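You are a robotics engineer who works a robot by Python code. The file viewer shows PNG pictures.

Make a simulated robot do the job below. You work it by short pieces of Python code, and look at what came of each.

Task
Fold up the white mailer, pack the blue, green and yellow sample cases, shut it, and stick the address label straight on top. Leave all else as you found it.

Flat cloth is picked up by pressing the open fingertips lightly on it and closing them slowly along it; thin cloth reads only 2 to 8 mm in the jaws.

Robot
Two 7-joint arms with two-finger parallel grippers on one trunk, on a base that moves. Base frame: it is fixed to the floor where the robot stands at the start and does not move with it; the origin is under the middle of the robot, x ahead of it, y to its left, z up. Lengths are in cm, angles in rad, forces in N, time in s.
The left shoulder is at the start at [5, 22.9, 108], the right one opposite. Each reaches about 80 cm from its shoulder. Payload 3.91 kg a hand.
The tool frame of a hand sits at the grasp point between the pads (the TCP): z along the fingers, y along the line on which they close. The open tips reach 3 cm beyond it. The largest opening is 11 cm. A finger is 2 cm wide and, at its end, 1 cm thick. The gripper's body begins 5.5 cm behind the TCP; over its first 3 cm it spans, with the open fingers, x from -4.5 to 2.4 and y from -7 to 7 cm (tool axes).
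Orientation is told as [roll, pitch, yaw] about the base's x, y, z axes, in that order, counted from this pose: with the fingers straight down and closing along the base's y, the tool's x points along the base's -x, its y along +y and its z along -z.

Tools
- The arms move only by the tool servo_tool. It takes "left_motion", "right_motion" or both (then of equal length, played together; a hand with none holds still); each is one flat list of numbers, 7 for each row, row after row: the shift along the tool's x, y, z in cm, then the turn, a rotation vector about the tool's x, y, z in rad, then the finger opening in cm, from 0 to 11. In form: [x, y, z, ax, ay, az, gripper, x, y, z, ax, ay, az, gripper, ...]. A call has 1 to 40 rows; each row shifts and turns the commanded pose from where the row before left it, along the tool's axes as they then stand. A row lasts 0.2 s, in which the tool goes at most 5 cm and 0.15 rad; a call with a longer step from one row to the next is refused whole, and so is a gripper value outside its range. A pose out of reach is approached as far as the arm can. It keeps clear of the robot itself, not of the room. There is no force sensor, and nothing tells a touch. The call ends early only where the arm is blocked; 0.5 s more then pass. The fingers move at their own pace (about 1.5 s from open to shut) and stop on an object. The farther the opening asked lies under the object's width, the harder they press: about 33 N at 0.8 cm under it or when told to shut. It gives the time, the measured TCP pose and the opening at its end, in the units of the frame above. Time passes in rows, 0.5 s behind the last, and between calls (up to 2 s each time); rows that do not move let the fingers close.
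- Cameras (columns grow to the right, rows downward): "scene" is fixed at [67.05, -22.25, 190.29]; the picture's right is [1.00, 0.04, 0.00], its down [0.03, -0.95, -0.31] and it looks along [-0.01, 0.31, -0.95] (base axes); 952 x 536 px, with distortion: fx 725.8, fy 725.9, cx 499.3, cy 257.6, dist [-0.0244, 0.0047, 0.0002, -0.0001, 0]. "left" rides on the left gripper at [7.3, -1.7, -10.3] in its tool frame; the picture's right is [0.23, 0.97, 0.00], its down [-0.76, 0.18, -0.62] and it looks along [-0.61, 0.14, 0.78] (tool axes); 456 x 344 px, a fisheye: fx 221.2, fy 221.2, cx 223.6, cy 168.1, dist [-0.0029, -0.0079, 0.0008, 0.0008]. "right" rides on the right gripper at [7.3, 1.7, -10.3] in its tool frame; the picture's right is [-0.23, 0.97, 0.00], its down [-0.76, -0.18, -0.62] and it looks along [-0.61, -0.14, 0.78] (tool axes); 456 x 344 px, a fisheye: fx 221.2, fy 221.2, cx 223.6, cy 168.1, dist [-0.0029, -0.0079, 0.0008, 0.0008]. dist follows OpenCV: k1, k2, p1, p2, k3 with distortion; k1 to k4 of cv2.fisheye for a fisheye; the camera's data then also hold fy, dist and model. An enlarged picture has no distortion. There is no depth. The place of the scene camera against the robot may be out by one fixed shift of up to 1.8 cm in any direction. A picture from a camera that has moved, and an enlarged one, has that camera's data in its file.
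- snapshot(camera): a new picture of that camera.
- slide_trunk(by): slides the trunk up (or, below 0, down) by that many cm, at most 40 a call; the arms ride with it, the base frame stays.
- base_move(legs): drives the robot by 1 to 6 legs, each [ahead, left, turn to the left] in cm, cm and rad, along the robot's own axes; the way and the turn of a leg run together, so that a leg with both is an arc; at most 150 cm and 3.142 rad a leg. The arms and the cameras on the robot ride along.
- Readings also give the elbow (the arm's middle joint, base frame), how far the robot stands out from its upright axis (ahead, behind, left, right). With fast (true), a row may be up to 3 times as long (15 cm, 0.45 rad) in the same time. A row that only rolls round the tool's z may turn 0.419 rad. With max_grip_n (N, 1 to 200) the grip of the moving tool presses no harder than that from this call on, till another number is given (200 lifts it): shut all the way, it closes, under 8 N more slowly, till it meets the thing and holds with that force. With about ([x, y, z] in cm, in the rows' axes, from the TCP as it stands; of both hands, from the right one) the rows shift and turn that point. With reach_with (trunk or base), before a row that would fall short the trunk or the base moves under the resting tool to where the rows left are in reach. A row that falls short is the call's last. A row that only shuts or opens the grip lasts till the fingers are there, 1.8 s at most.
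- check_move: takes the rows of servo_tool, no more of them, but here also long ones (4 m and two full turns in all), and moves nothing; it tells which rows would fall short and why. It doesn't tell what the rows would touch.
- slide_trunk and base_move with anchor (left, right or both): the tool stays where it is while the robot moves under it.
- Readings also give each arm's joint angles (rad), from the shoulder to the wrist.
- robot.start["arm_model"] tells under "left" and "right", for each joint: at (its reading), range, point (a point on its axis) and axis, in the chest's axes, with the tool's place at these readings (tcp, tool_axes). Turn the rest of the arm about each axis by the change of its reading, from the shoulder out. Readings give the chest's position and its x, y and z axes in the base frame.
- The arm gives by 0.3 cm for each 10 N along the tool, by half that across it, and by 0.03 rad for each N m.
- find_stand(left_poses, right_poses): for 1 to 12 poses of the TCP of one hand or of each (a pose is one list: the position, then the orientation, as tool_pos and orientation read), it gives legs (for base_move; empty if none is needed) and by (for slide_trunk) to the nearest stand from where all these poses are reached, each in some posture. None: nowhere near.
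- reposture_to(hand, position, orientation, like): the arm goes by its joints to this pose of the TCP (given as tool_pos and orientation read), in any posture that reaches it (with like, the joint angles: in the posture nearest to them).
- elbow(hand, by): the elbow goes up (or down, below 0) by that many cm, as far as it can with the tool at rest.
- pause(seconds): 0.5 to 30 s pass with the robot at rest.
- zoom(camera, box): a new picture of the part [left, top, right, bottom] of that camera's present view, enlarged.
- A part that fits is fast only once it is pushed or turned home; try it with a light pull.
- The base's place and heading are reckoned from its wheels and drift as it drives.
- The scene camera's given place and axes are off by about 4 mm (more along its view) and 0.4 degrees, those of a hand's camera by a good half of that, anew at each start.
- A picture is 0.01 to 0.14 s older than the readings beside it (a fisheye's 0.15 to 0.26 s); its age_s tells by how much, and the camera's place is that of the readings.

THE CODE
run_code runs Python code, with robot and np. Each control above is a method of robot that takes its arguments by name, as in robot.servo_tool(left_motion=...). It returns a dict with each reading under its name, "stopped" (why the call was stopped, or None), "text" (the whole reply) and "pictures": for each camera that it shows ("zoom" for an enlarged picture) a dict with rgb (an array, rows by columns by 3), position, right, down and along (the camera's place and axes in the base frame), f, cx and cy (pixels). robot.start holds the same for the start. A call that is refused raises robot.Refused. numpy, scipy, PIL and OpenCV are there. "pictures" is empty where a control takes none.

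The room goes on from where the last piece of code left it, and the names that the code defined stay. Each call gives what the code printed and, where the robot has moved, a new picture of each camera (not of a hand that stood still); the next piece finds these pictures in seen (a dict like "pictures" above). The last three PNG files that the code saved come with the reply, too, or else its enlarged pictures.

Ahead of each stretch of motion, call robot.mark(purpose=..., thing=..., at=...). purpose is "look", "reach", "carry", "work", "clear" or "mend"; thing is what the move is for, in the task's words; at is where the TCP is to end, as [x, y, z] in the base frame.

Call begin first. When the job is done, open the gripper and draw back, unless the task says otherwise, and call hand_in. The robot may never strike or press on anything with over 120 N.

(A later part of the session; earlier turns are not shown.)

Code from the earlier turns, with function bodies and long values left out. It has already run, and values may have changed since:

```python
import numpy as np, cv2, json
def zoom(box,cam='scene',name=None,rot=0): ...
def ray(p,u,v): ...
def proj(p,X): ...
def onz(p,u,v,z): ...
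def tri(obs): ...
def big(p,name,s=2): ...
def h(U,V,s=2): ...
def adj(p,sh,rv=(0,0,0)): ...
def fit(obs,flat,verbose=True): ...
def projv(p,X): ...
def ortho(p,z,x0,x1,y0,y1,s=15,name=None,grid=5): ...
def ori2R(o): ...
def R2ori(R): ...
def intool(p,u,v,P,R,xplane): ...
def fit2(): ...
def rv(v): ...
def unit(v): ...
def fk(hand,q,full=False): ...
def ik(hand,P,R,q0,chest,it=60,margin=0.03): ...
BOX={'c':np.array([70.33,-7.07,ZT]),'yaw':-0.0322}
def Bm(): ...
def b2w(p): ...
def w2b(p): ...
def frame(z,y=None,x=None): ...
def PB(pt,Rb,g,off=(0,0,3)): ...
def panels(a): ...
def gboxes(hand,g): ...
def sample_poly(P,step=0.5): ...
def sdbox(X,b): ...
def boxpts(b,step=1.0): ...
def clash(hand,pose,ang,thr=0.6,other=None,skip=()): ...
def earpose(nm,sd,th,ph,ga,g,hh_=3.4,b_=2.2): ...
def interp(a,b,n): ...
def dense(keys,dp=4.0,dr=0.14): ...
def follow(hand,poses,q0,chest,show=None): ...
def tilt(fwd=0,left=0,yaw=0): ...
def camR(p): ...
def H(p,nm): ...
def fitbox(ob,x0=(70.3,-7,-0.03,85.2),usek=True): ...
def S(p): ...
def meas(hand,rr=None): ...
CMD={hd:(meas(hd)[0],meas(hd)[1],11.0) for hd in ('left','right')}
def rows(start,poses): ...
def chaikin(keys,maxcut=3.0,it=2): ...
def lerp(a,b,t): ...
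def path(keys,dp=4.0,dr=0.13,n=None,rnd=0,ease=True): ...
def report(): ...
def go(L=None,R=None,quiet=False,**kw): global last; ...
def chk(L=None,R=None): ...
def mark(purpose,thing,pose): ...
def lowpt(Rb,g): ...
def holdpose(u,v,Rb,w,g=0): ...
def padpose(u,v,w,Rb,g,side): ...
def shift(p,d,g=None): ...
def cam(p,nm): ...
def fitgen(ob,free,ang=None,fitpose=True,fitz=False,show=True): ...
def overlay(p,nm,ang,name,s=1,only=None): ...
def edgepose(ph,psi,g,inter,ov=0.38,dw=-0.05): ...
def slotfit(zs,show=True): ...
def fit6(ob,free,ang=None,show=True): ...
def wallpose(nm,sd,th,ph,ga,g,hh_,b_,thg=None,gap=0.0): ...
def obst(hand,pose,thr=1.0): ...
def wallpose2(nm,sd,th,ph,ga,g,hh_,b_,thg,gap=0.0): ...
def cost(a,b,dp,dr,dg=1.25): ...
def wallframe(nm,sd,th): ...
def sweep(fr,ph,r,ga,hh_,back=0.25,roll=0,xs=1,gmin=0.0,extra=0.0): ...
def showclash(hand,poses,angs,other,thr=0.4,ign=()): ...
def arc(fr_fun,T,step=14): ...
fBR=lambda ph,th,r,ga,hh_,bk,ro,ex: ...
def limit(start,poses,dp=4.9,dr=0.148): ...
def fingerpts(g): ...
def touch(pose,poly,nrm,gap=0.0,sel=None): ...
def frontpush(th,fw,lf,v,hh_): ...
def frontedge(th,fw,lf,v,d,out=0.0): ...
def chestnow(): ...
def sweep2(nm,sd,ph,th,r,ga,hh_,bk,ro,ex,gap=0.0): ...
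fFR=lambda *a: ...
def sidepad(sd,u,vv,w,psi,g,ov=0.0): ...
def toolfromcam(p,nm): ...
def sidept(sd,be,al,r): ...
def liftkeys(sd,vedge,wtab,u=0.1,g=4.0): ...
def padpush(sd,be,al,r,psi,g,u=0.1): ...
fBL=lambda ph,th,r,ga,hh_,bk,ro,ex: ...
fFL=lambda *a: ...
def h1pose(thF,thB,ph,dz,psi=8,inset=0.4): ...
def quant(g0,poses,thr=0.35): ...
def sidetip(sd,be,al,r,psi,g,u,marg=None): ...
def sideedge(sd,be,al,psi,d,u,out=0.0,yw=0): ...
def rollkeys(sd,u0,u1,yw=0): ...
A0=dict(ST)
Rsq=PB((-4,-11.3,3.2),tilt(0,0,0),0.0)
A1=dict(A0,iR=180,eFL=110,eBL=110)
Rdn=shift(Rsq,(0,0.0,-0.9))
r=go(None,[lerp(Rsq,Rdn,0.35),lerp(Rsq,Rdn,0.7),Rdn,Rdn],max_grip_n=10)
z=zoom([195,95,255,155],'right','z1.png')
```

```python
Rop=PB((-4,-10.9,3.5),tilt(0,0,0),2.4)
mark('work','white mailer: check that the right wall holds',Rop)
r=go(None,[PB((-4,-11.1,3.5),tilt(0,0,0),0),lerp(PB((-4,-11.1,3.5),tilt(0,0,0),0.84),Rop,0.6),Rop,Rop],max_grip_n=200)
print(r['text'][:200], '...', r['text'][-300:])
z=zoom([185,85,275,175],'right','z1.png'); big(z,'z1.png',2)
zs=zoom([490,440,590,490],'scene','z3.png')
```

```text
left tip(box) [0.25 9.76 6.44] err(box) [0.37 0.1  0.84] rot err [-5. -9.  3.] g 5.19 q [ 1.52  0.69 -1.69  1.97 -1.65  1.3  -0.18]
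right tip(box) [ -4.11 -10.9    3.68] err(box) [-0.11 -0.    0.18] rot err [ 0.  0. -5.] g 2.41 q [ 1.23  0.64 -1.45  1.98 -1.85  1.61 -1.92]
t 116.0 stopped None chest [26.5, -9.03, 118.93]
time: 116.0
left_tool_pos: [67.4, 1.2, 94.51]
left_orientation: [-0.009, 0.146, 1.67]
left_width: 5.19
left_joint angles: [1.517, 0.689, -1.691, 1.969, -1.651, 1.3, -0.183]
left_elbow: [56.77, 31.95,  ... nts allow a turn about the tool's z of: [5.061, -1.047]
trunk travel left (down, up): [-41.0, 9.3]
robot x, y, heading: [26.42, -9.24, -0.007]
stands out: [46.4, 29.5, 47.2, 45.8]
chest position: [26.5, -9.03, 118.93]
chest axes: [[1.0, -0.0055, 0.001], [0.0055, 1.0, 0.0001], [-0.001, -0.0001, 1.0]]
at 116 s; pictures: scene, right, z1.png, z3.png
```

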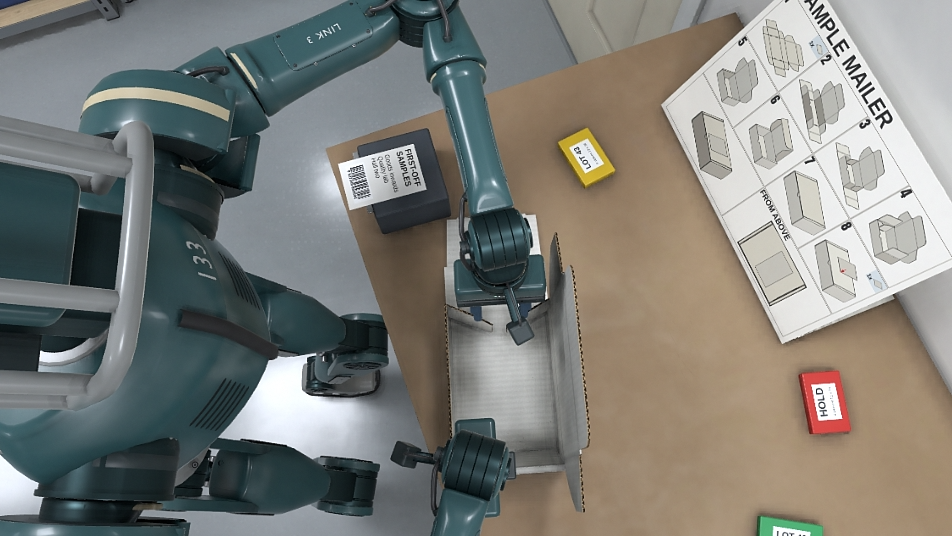

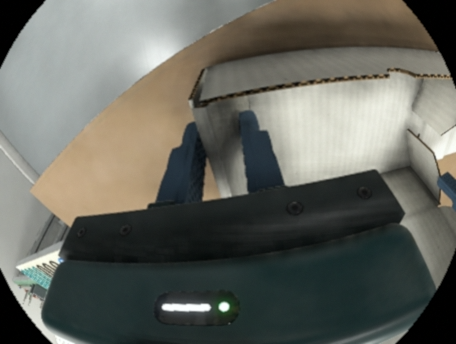

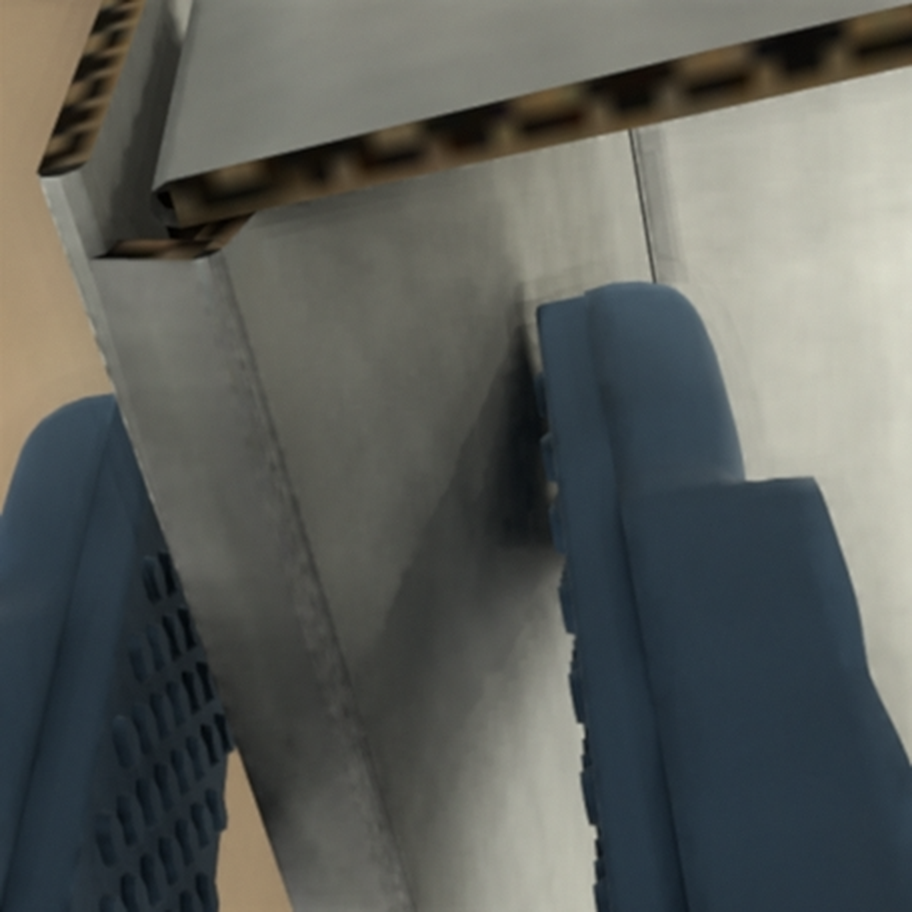

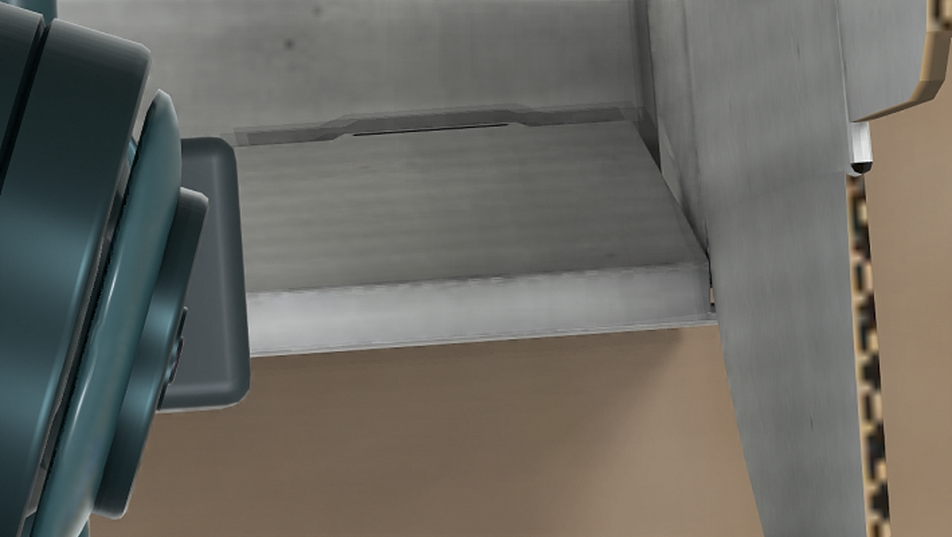

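```python
Rv=tilt(0,0,0)
P=[PB((-4,v,w),Rv,g) for v,w,g in [(-11.0,3.35,1.7),(-11.1,3.0,1.2),(-11.15,2.5,0.7),(-11.15,1.9,0.7),(-11.15,1.3,0.7),(-11.15,0.8,0.7),(-11.15,0.6,0.7)]]
mark('work','white mailer: press right inner wall out and down into its slots',P[-1])
r=go(None,P)
print(r['text'][:80], '...', r['text'][-260:])
z=zoom([185,85,275,175],'right','z1.png'); big(z,'z1.png',2)
zs=zoom([490,440,590,490],'scene','z3.png')
```

```text
left tip(box) [0.24 9.79 6.44] err(box) [0.35 0.12 0.84] rot err [ -4. -13.   4.] g 5.18 q [ 1.52  0.69 -1.69  1.97 -1.65  1.3  -0.18]
right tip(box) [ -3.93 -11.18   1.86] err(box) [ 0.03 -0.03  1.26] rot err [  2. -11.  -1.] g 0.95 q [ 1.2   0.64 -1.48  1.97 -1.9   1.56 -1.93]
t 117.8 stopped None chest [26.38, -9.08, 118.8]
time: 117.8
left_tool_pos: [67.38, 1.22, 94.51]
left_orientation: [-0.013, 0.145 ... .236, -1.047]
trunk travel left (down, up): [-41.0, 9.3]
robot x, y, heading: [26.42, -9.24, -0.007]
stands out: [46.4, 29.5, 47.2, 45.8]
chest position: [26.38, -9.08, 118.8]
chest axes: [[1.0, -0.0056, 0.0022], [0.0056, 1.0, 0.0001], [-0.0022, -0.0001, 1.0]]
at 118 s; pictures: scene, right, z1.png, z3.png
```

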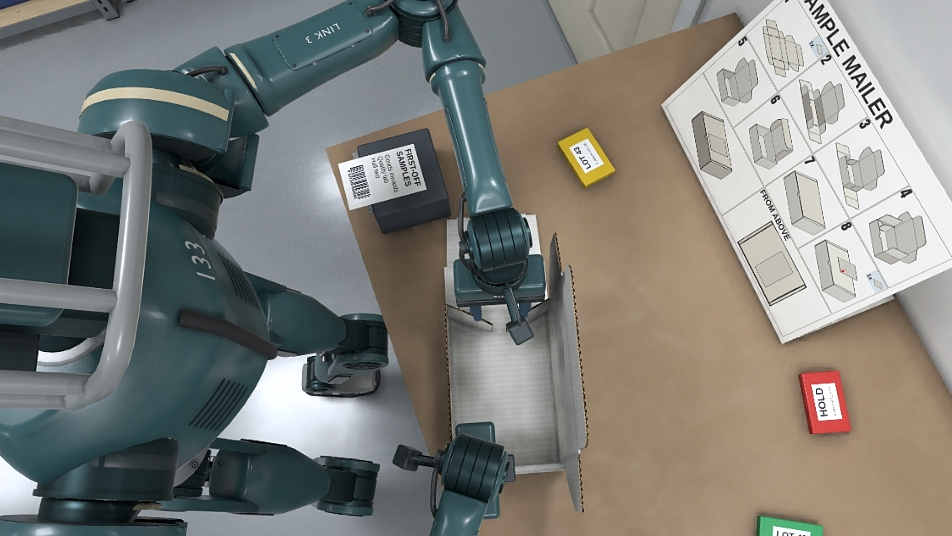

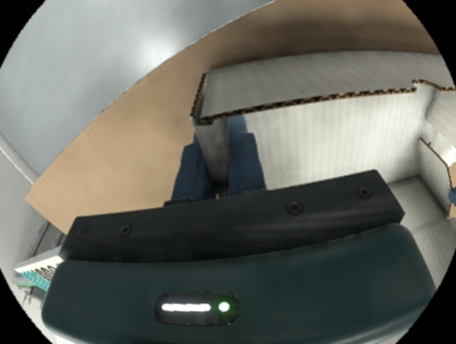

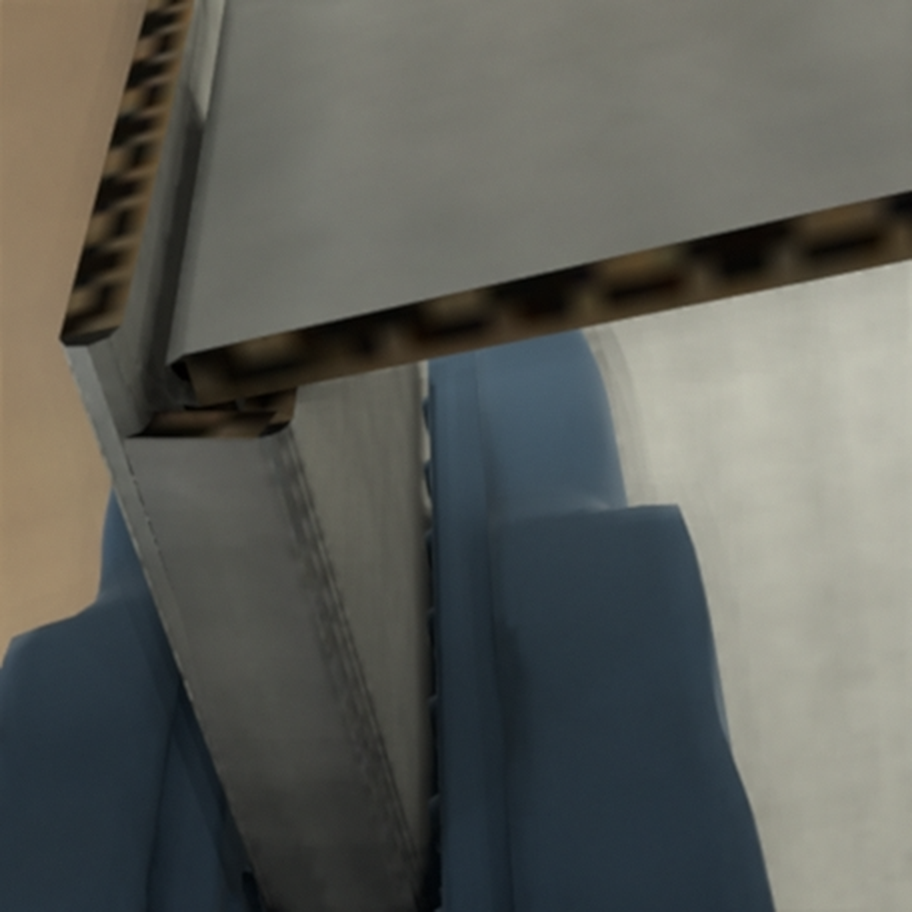

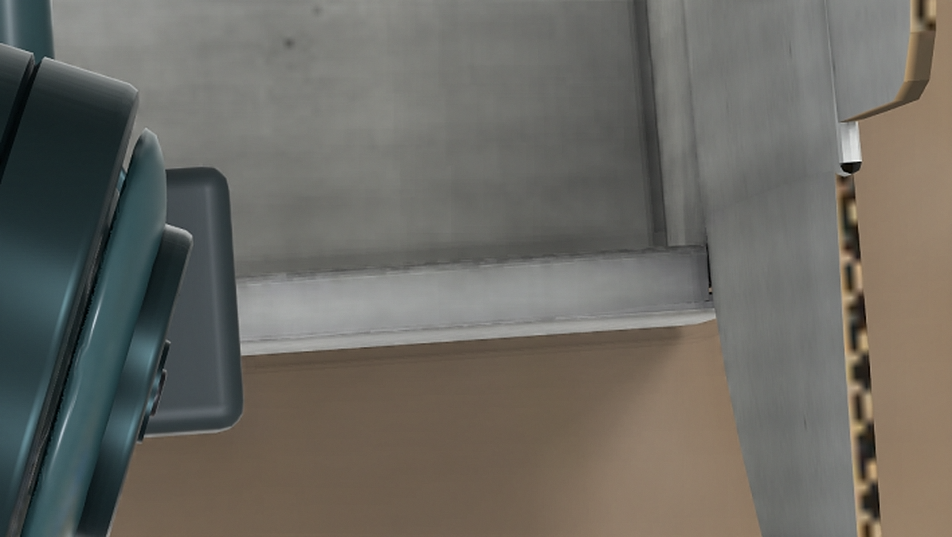

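```python
print('click' in r['text'].lower())
Rk=PB((-4,-11.5,1.7),tilt(0,4,0),0.7)
A1=dict(A0,iR=180,eFL=92,eBL=92,B=91,lid=-3)
for ut,ln,fw,yw in [(2.5,45,0,0),(2.5,50,0,0),(2.8,50,3,0),(3,52,5,5),(3,52,8,10),(3.5,55,10,15),(2.8,55,0,0)]:
    Lp=PB((ut,-10.85,7.65),tilt(fw,ln,yw),0)
    print(ut,ln,fw,yw,clash('left',Lp,A1,thr=0.8,other=Rk))
```

```text
False
2.5 45 0 0 [('rear', 'lid', 0.24), ('tip+', 'oR', 0.7), ('tip-', 'oR', 0.66), ('tip+', 'sR', 0.27), ('tip-', 'sR', 0.3), ('tip+', 'iR', 0.27), ('tip-', 'iR', 0.3), ('body', 'right:body', 1.5), ('root+', 'right:rear', 1.83), ('tip-', 'right:rear', 1.83), ('root-', 'right:rear', 0.82), ('body', 'right:rear', 1.04), ('hold-', 'right:wrist', 1.56), ('body', 'right:wrist', 0.2), ('cam', 'right:wrist', 1.9)]
2.5 50 0 0 [('rear', 'lid', 0.21), ('tip+', 'oR', 0.7), ('tip-', 'oR', 0.68), ('tip+', 'sR', 0.25), ('tip-', 'sR', 0.3), ('tip+', 'iR', 0.25), ('tip-', 'iR', 0.3), ('body', 'right:body', 1.5), ('tip-', 'right:rear', 1.88), ('root-', 'right:rear', 0.98), ('body', 'right:rear', 1.46), ('hold-', 'right:wrist', 1.97), ('body', 'right:wrist', 0.2)]
2.8 50 3 0 [('rear', 'lid', 0.25), ('tip+', 'oR', 0.68), ('tip-', 'oR', 0.65), ('tip+', 'sR', 0.23), ('tip-', 'sR', 0.27), ('tip+', 'iR', 0.23), ('tip-', 'iR', 0.27), ('body', 'right:body', 1.45), ('root-', 'right:rear', 1.1), ('body', 'right:rear', 1.36), ('hold-', 'right:wrist', 1.99), ('body', 'right:wrist', 0.02)]
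3 52 5 5 [('rear', 'lid', 0.26), ('tip+', 'oR', 0.64), ('tip-', 'oR', 0.63), ('tip+', 'sR', 0.19), ('tip-', 'sR', 0.29), ('tip+', 'iR', 0.19), ('tip-', 'iR', 0.29), ('body', 'right:body', 1.53), ('root-', 'right:rear', 1.34), ('body', 'right:rear', 1.52), ('body', 'right:wrist', 0.48)]
3 52 8 10 [('rear', 'lid', 0.52), ('tip+', 'oR', 0.6), ('tip-', 'oR', 0.6), ('tip+', 'sR', 0.16), ('tip-', 'sR', 0.3), ('tip+', 'iR', 0.16), ('tip-', 'iR', 0.3), ('body', 'right:body', 1.2), ('root-', 'right:rear', 1.29), ('body', 'right:rear', 1.46), ('body', 'right:wrist', 0.47), ('cam', 'right:wrist', 1.78)]
3.5 55 10 15 [('rear', 'lid', 0.07), ('tip+', 'oR', 0.59), ('tip-', 'oR', 0.6), ('tip+', 'sR', 0.14), ('tip-', 'sR', 0.3), ('tip+', 'iR', 0.14), ('tip-', 'iR', 0.3), ('body', 'right:body', 1.57), ('cam', 'right:body', 1.94), ('root-', 'right:rear', 1.87), ('body', 'right:rear', 1.83), ('body', 'right:wrist', 1.21), ('cam', 'right:wrist', 1.84)]
2.8 55 0 0 [('rear', 'lid', -0.11), ('wrist', 'lid', 0.79), ('tip+', 'oR', 0.7), ('tip-', 'oR', 0.69), ('tip+', 'sR', 0.24), ('tip-', 'sR', 0.3), ('tip+', 'iR', 0.24), ('tip-', 'iR', 0.3), ('body', 'right:body', 1.8), ('root-', 'right:rear', 1.43), ('body', 'right:rear', 1.92), ('body', 'right:wrist', 0.5)]
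at 118 s; pictures: none, as the robot has not moved
```

```python
Rk=PB((-4,-11.3,4.4),tilt(14,4,0),0.7,off=(0,0,0.3))
print('Rk tip',w2b(Rk[0]+3*Rk[1][:,2]),clash('right',Rk,A1,thr=0.5,skip=('oR','sR','iR','eFR')))
Lp=PB((2.0,-10.9,7.7),tilt(4,42,3),0)
print(clash('left',Lp,A1,thr=0.8,other=Rk))
L0=CMD['left']
Lk=[L0,PB((-0.1,9.6,9.5),tilt(0,10,85),5.2),PB((-0.6,5,12),tilt(2,22,45),2),PB((0.8,-4,11.8),tilt(4,38,8),0),PB((2.0,-9.6,9.3),tilt(4,42,3),0),Lp]
LP=limit(L0,path(Lk,dp=3.5,dr=0.135,rnd=1))
print(len(LP))
for p in LP: print(w2b(p[0]+3*p[1][:,2]),'g%.1f'%p[2],[c for c in clash('left',p,A1,thr=0.7,other=Rk)])
chk(LP,[Rk]*len(LP)) if False else None
RP=path([CMD['right'],Rk],dp=1,dr=0.08,ease=False); print(len(RP))
chk([L0]*len(RP)+LP,RP+[Rk]*len(LP))
```

```text
Rk tip [ -3.35 -11.48   1.79] []
[('tip+', 'oR', 0.62), ('tip-', 'oR', 0.6), ('tip+', 'sR', 0.23), ('tip-', 'sR', 0.31), ('tip+', 'iR', 0.23), ('tip-', 'iR', 0.31), ('body', 'right:rear', 1.45), ('cam', 'right:wrist', 0.62)]
15
[-0.12  9.64  7.67] g5.2 []
[-0.15  9.    9.45] g4.8 []
[-0.21  8.21 10.18] g4.2 []
[-0.29  7.38 10.69] g3.7 []
[-0.38  6.53 11.14] g3.1 []
[-0.43  5.58 11.53] g2.5 []
[-0.41  4.46 11.83] g2.0 []
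[-0.23  2.99 11.92] g1.6 []
[ 0.04  1.31 11.89] g1.2 []
[ 0.3  -0.39 11.86] g0.8 []
[ 0.55 -2.11 11.81] g0.4 []
[ 0.88 -4.23 11.54] g0.1 []
[ 1.52 -7.37 10.3 ] g0.0 []
[ 1.97 -9.88  8.86] g0.0 [('cam', 'right:wrist', 1.55)]
[  2.  -10.9   7.7] g0.0 [('tip+', 'oR', 0.62), ('tip-', 'oR', 0.6), ('tip+', 'sR', 0.23), ('tip-', 'sR', 0.31), ('tip+', 'iR', 0.23), ('tip-', 'iR', 0.31), ('body', 'right:rear', 1.45), ('cam', 'right:wrist', 0.62)]
4
left 19 every row is in reach
right 19 every row is in reach
at 118 s; pictures: scene
```

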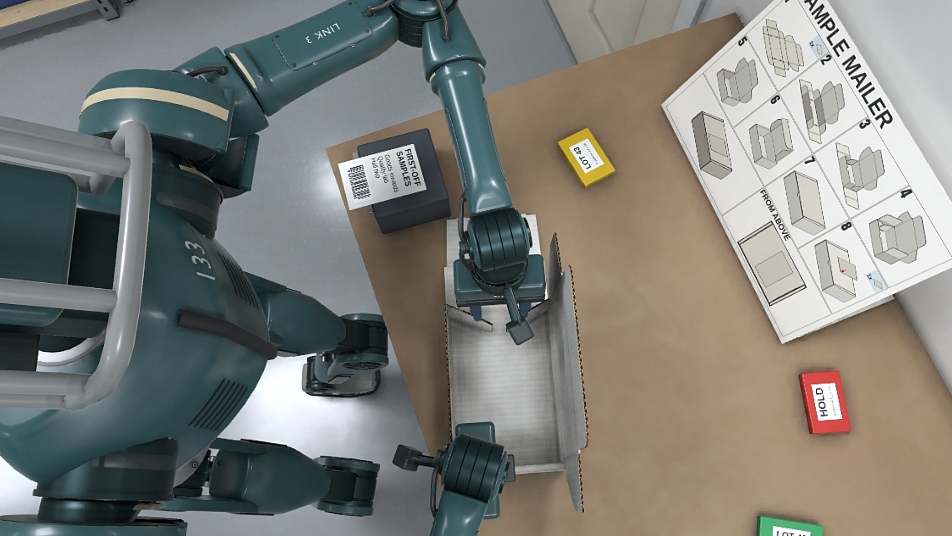

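```python
RL=tilt(4,49,2)
Lp=PB((2.3,-10.9,7.7),RL,0)
print(clash('left',Lp,A1,thr=0.5,other=Rk))
Lpre=PB((2.3,-10.5,8.5),RL,0)
Lk=[L0,PB((-0.1,9.6,9.5),tilt(0,10,85),5.2),PB((-0.6,5,12),tilt(2,24,45),2),PB((1.0,-4,11.5),tilt(4,44,8),0),Lpre]
LP=limit(L0,path(Lk,dp=3.5,dr=0.135,rnd=1))
for p in LP:
    c=clash('left',p,A1,thr=0.6,other=Rk)
    if c: print(w2b(p[0]+3*p[1][:,2]),c)
mark('reach','white mailer: top of the right side wall',Lpre)
r=go([L0]*2+quant(5.2,LP),RP)
print('click' in r['text'].lower())
z=zoom([185,85,275,175],'right','z1.png'); big(z,'z1.png',2)
z=zoom([150,60,330,240],'left','z2.png'); big(z,'z2.png',2)
zs=zoom([470,400,620,490],'scene','z3.png')
```

```text
[('tip+', 'sR', 0.22), ('tip-', 'sR', 0.31), ('tip+', 'iR', 0.22), ('tip-', 'iR', 0.31), ('body', 'right:rear', 1.9)]
left tip(box) [  2.57 -10.2    8.63] err(box) [0.24 0.28 0.14] rot err [ 9. -3.  5.] g 0.01 q [ 1.27  0.46 -1.55  1.74 -1.73  0.67 -1.77]
right tip(box) [ -3.4  -11.35   2.12] err(box) [-0.02  0.04  0.35] rot err [29. 15.  2.] g 0.98 q [ 1.2   0.67 -1.53  2.12 -2.16  1.54 -1.79]
t 121.8 stopped None chest [26.48, -9.03, 119.06]
False
at 122 s; pictures: scene, right, left, z1.png, z2.png, z3.png
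```

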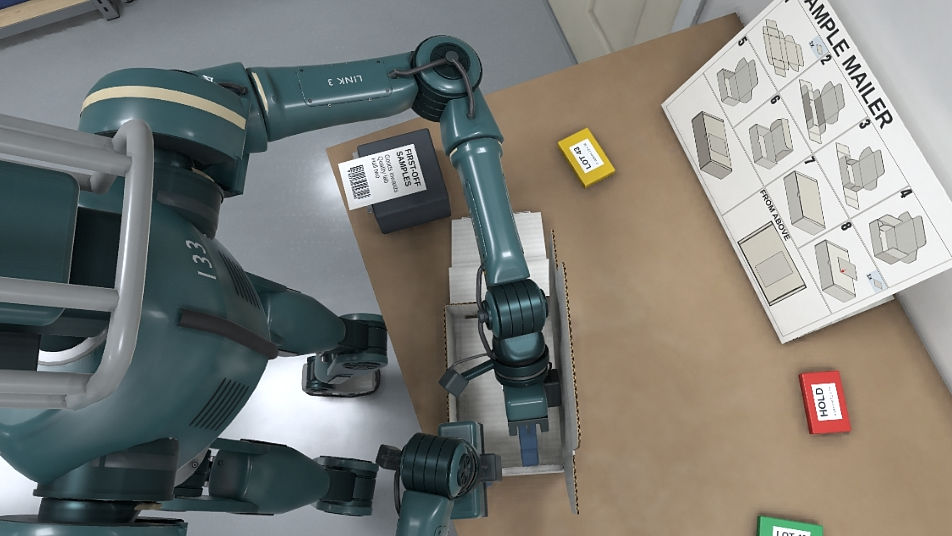

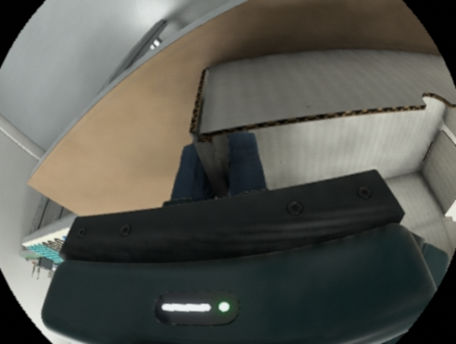

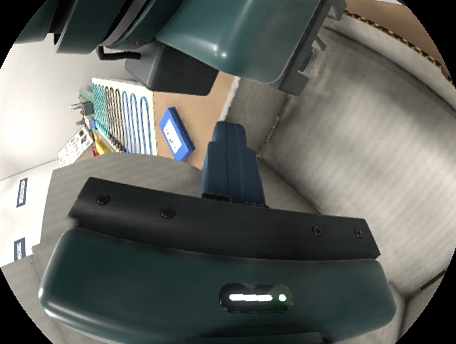

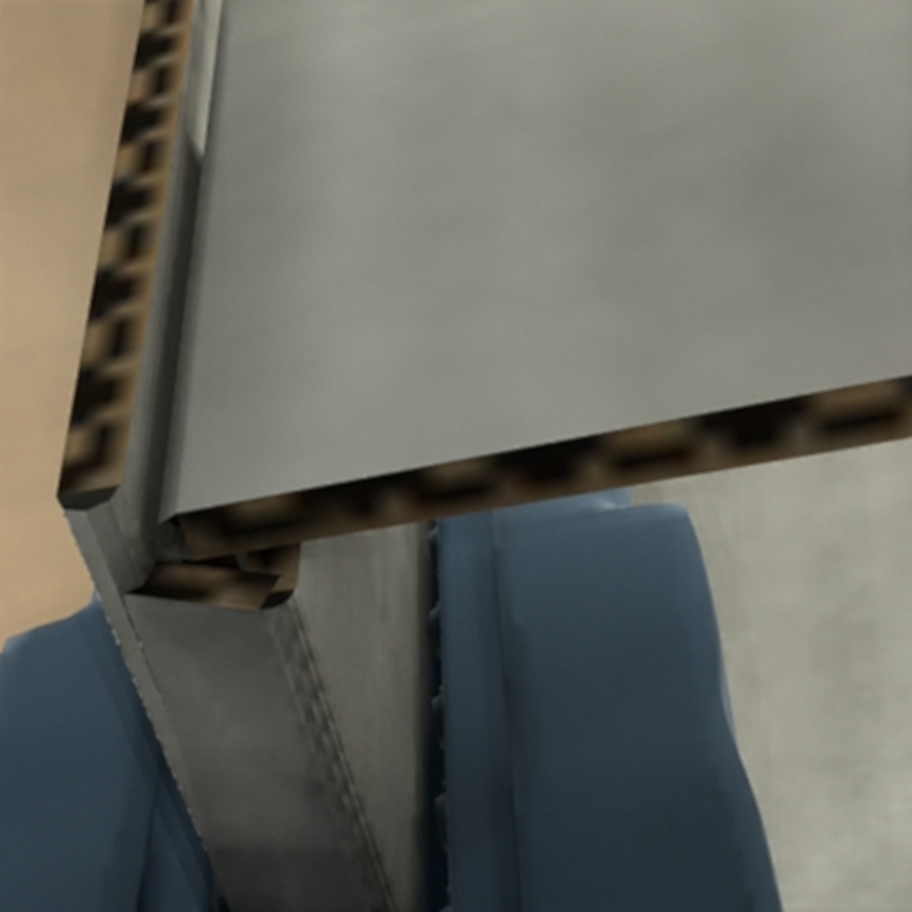

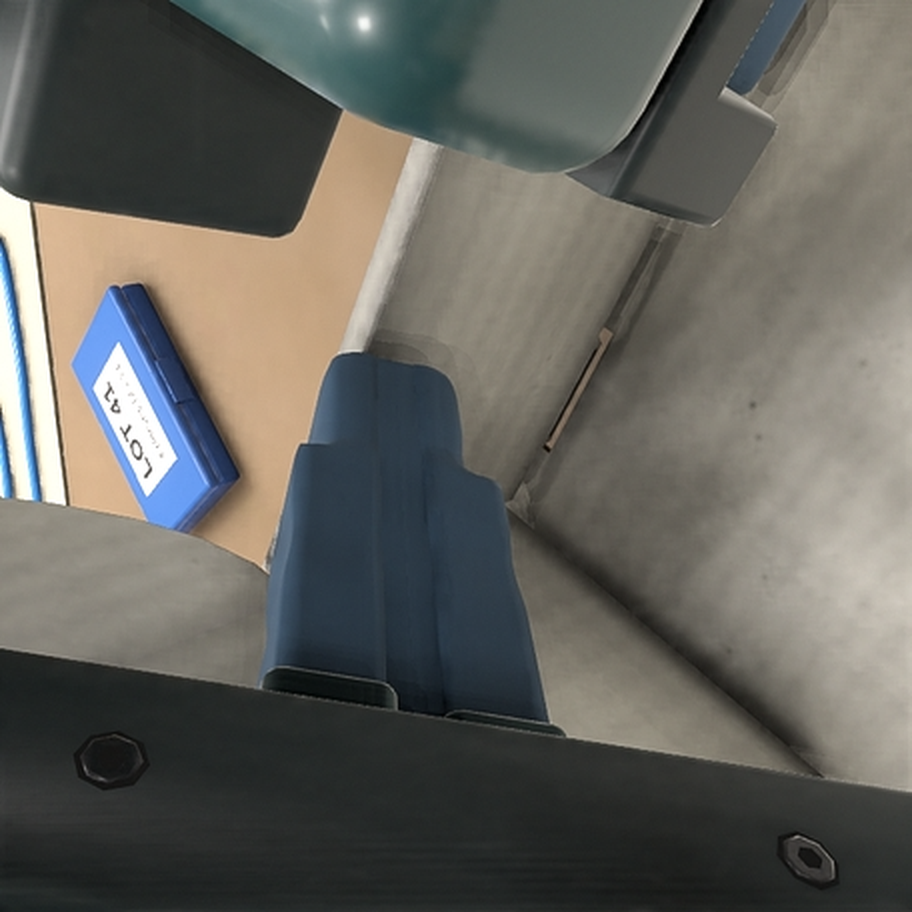

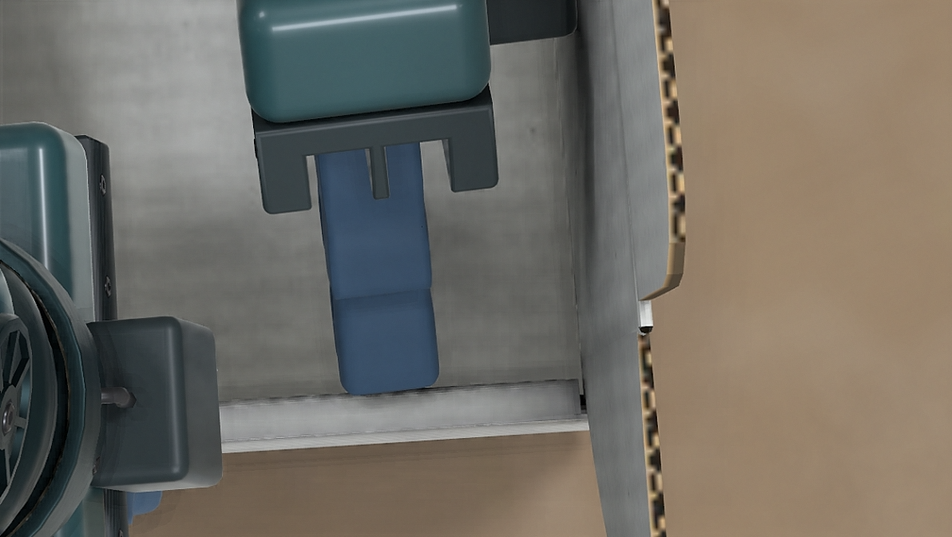

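```python
def plane(p,nm,a,b):
    q=cam(p,nm); o,d1=ray(q,*a); o,d2=ray(q,*b); n=unit(np.cross(d1,d2)); return o,n
def lineat(pl1,pl2,axis,val):
    Ab=np.array([pl1[1],pl2[1],Bm()[:,axis]]); bb=np.array([pl1[1]@pl1[0],pl2[1]@pl2[0],Bm()[:,axis]@BOX['c']+val])
    return w2b(np.linalg.solve(Ab,bb))
pL=plane(z,'left',h(441,150),h(377,335)); pS=plane(zs,'scene',(220,404),(582,379))
for u in (-1,2.5,6): print(lineat(pL,pS,0,u))
m=meas('left'); print('L tip',w2b(m[0]+3*m[1][:,2]))
print(proj(cam(z,'left'),m[0]+3*m[1][:,2]+m[1][:,0]*1.0),proj(cam(zs,'scene'),m[0]+3*m[1][:,2]))
```

```text
[ -1.   -10.81   8.61]
[  2.5  -10.83   8.88]
[  6.   -10.85   9.16]
L tip [  2.57 -10.2    8.63]
[205.07 176.41] [381.83 362.27]
at 122 s; pictures: none, as the robot has not moved
```

```python
P=[PB((u,v,w),RL,0) for u,v,w in [(2.3,-10.95,8.6),(2.3,-11.05,8.1),(2.35,-11.05,7.5),(2.4,-11.05,7.0),(2.4,-11.05,6.65),(2.4,-11.05,6.45),(2.4,-11.05,6.45)]]
mark('work','white mailer: press the top of the right side wall down',P[-1])
r=go(P,None)
print(r['text'][:80], '...', r['text'][-300:]); print('click' in r['text'].lower())
z=zoom([185,85,275,175],'right','z1.png'); big(z,'z1.png',2)
z=zoom([190,70,310,190],'left','z2.png'); big(z,'z2.png',2)
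zs=zoom([470,400,620,490],'scene','z3.png')
```

```text
left tip(box) [  2.83 -10.96   7.17] err(box) [0.41 0.11 0.7 ] rot err [-7. -6.  4.] g 0.01 q [ 1.24  0.43 -1.56  1.71 -1.74  0.63 -1.8 ]
right tip(box) [ -3.49 -11.61   1.8 ] err(box) [-0.09 -0.21  0.03] rot err [30. 21. -7.] g 1.02 q [ 1.19  0.67 -1.54  2.11 -2.16  1.54 -1.79]
t 123.2 stopped None chest [26.47, -9.04, 119.06]
time: 123.2
left_tool_pos: [71.73, -17.34, 94.22]
left_orientation: [-0.864, -0. ...  allow a turn about the tool's z of: [1.222, -5.236]
trunk travel left (down, up): [-41.0, 9.3]
robot x, y, heading: [26.42, -9.24, -0.007]
stands out: [49.0, 29.5, 39.7, 46.5]
chest position: [26.47, -9.04, 119.06]
chest axes: [[1.0, -0.0056, 0.0003], [0.0056, 1.0, 0.0001], [-0.0003, -0.0001, 1.0]]
False
at 123 s; pictures: scene, right, left, z1.png, z2.png, z3.png
```

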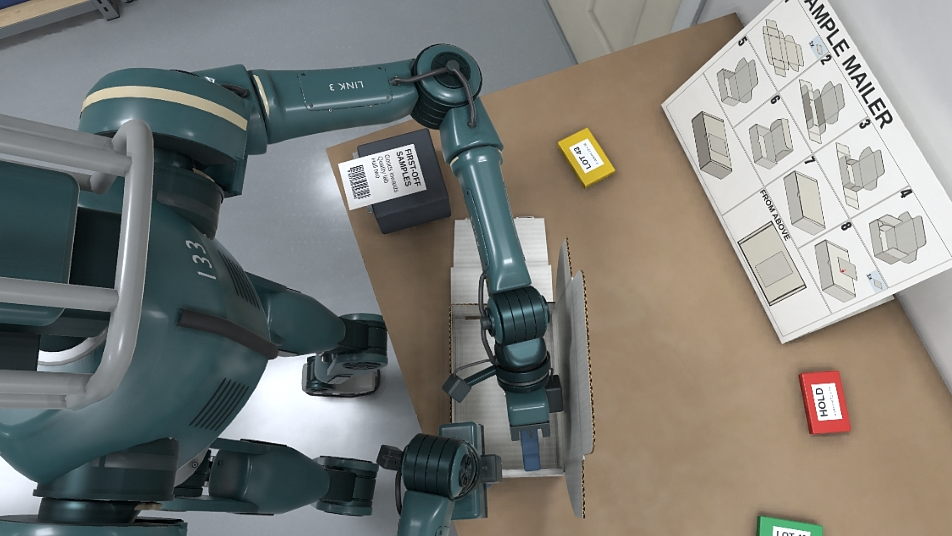

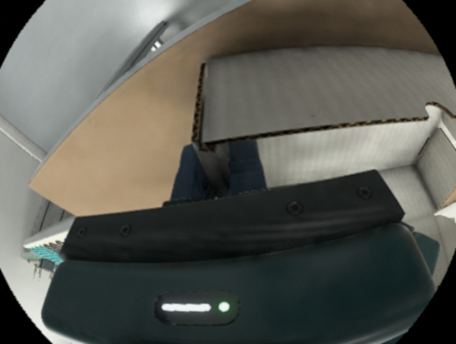

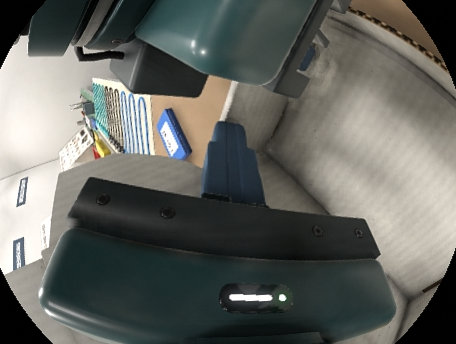

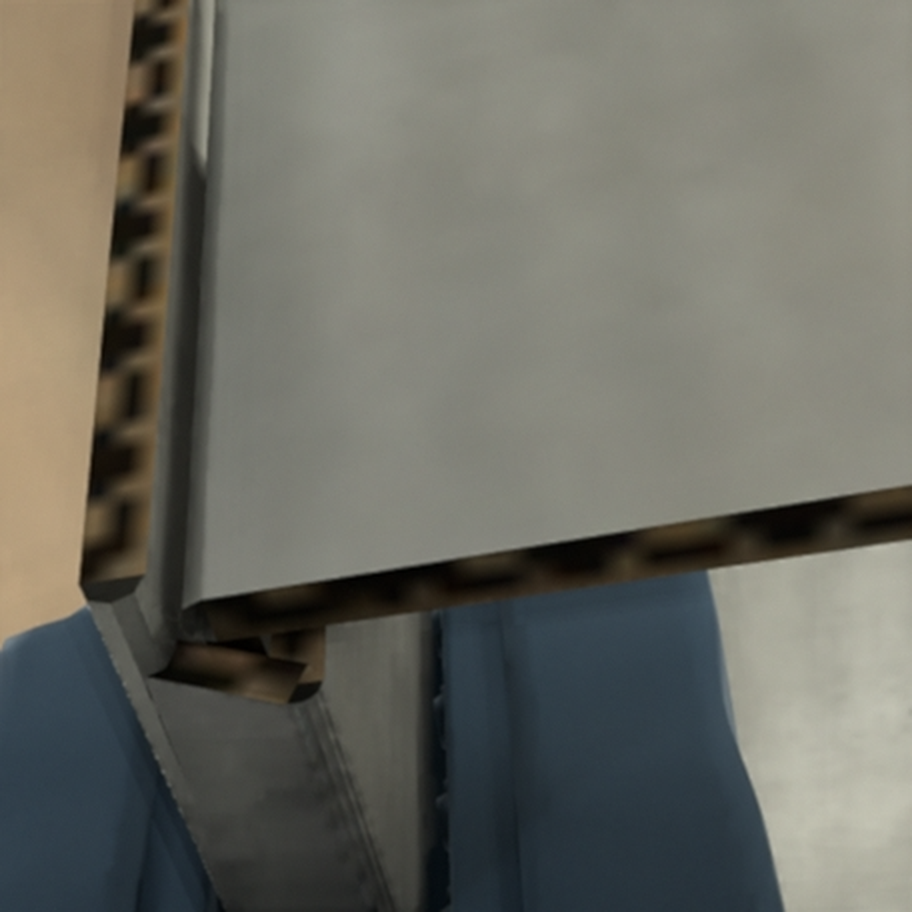

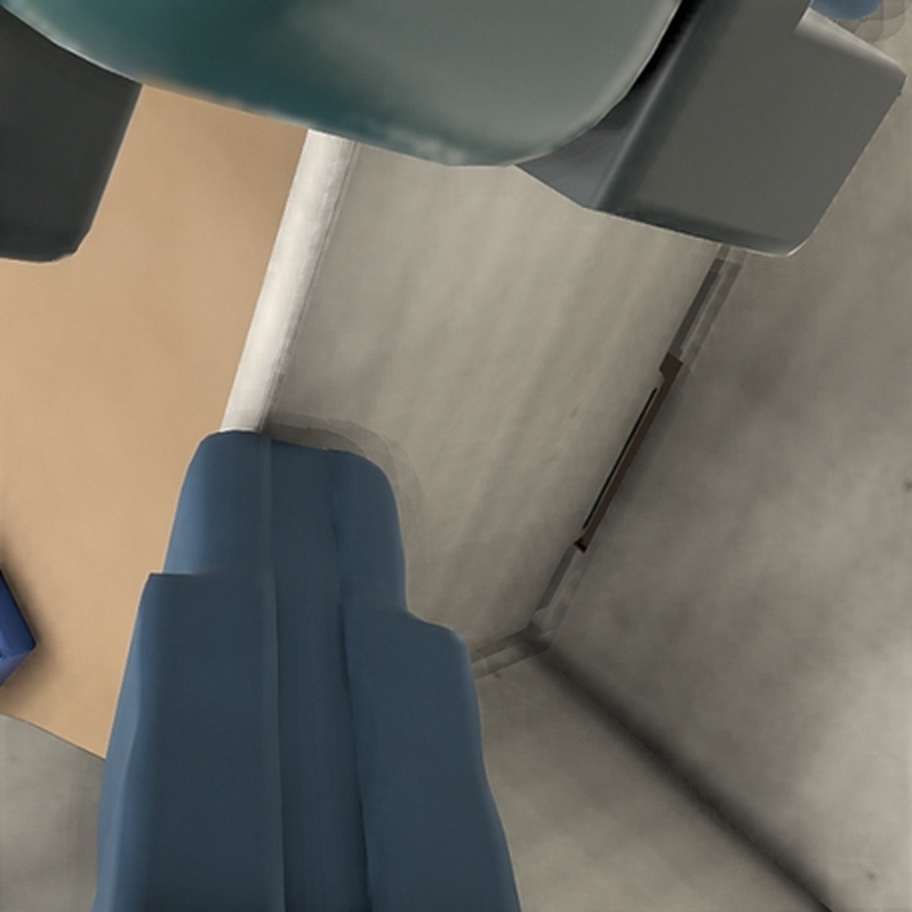

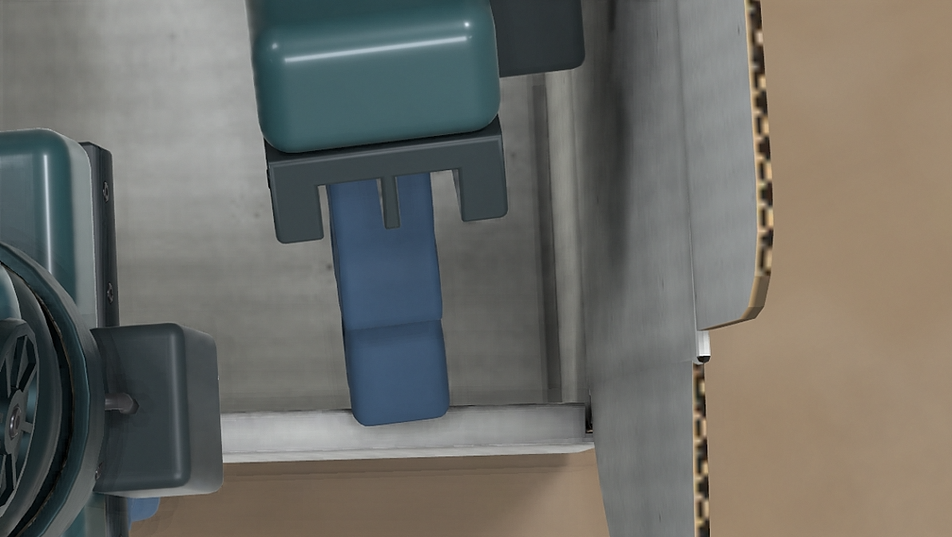

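```python
P=[PB((2.45,-11.05,w),RL,0) for w in (6.2,5.95,5.75,5.7,5.7)]
Rk2=shift(Rk,(0,-0.1,-0.8))
mark('work','white mailer: press the top of the right side wall down',P[-1])
r=go(P,[lerp(Rk,Rk2,0.4),lerp(Rk,Rk2,0.8),Rk2])
print(r['text'][:80], '...', r['text'][-200:]); print('click' in r['text'].lower())
z=zoom([185,85,275,175],'right','z1.png'); big(z,'z1.png',2)
z=zoom([190,70,310,190],'left','z2.png'); big(z,'z2.png',2)
```

```text
left tip(box) [  2.82 -11.02   6.92] err(box) [0.35 0.06 1.18] rot err [-16.  -9.   5.] g 0.01 q [ 1.23  0.44 -1.56  1.7  -1.74  0.62 -1.81]
right tip(box) [ -3.45 -11.62   1.75] err(box) [-0.07 -0.11  0.78] rot err [29. 14. -7.] g 1.03 q [ 1.19  0.68 -1.54  2.11 -2.17  1.53 -1.79]
t 124.3 stopped None chest [26.5, -9.08, 119.22]
time: 124.3
left_tool_pos: [71.72, -17.39, 93.95]
left_orientation: [-0.873, -0. ... ot x, y, heading: [26.42, -9.23, -0.007]
stands out: [49.0, 29.5, 39.9, 46.5]
chest position: [26.5, -9.08, 119.22]
chest axes: [[1.0, -0.0055, 0.0018], [0.0055, 1.0, -0.0004], [-0.0018, 0.0004, 1.0]]
False
at 124 s; pictures: scene, left, z1.png, z2.png
```

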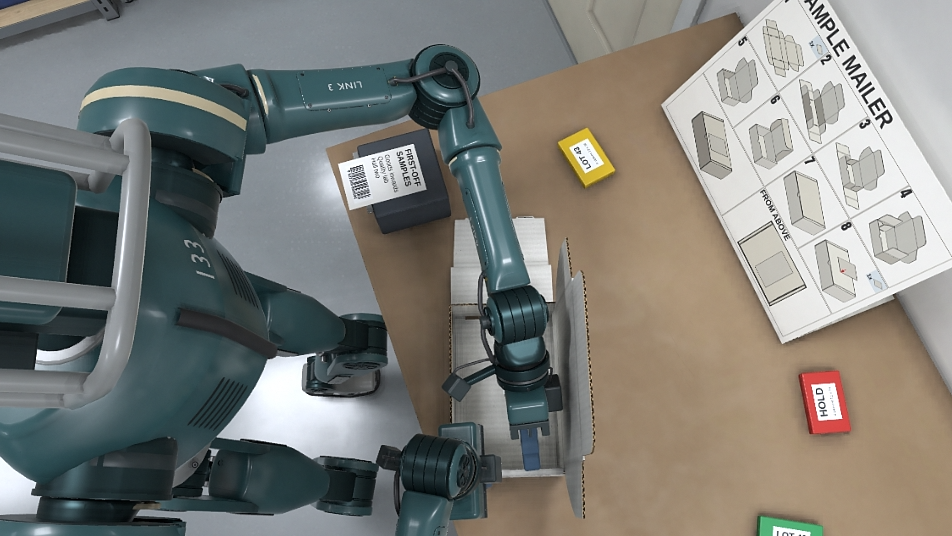

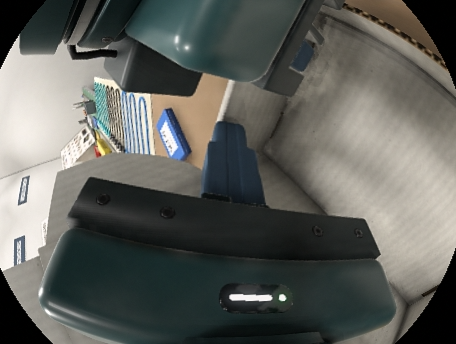

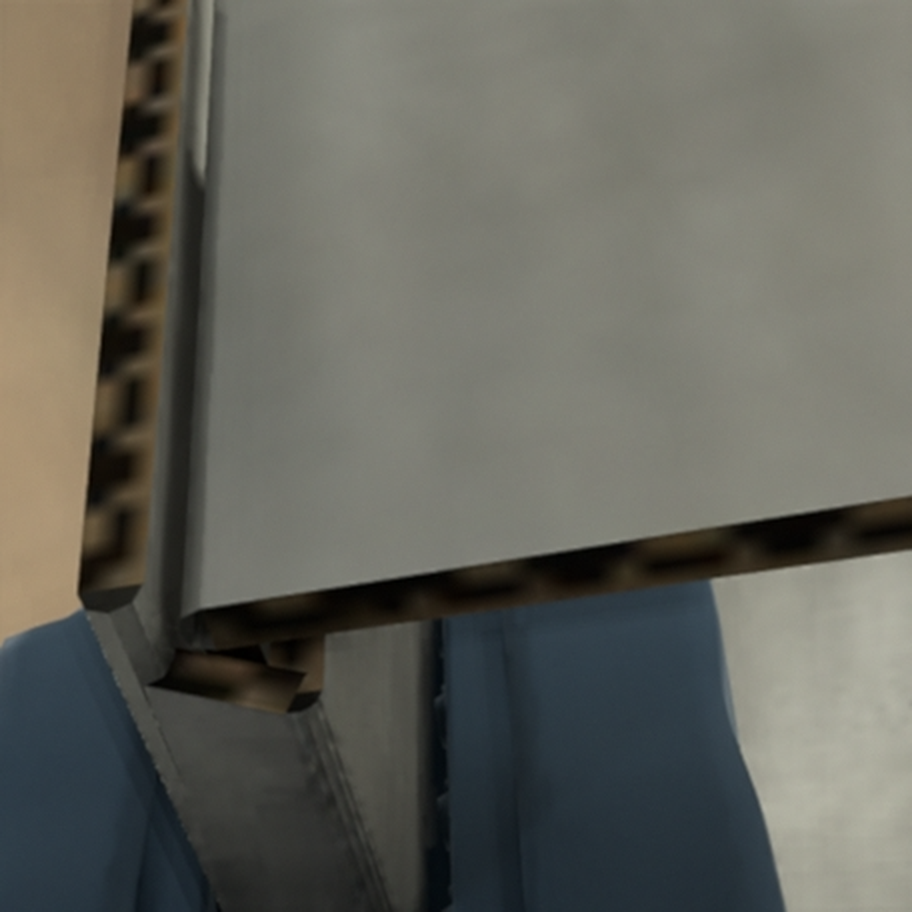

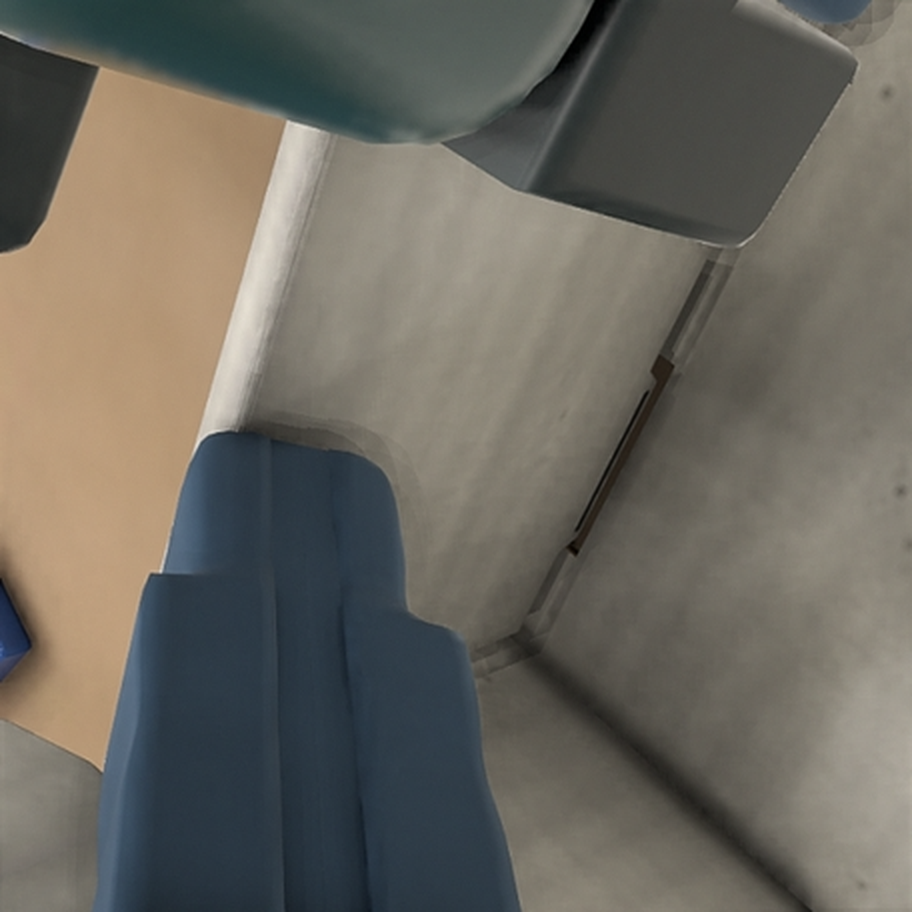

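```python
zs=zoom([445,295,515,335],'scene','z3.png')
z=zoom([255,105,295,150],'left','z2.png'); big(z,'z2.png',2)
z1=zoom([110,0,456,200],'left','z1.png'); big(z1,'z1.png',2)
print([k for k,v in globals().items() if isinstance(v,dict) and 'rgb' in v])
```

```text
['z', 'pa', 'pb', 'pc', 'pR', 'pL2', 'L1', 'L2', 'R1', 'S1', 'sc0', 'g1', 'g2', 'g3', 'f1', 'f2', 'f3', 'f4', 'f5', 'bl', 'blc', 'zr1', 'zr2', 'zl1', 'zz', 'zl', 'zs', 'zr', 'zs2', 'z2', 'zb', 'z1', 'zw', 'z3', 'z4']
at 124 s; pictures: z3.png, z2.png, z1.png
```

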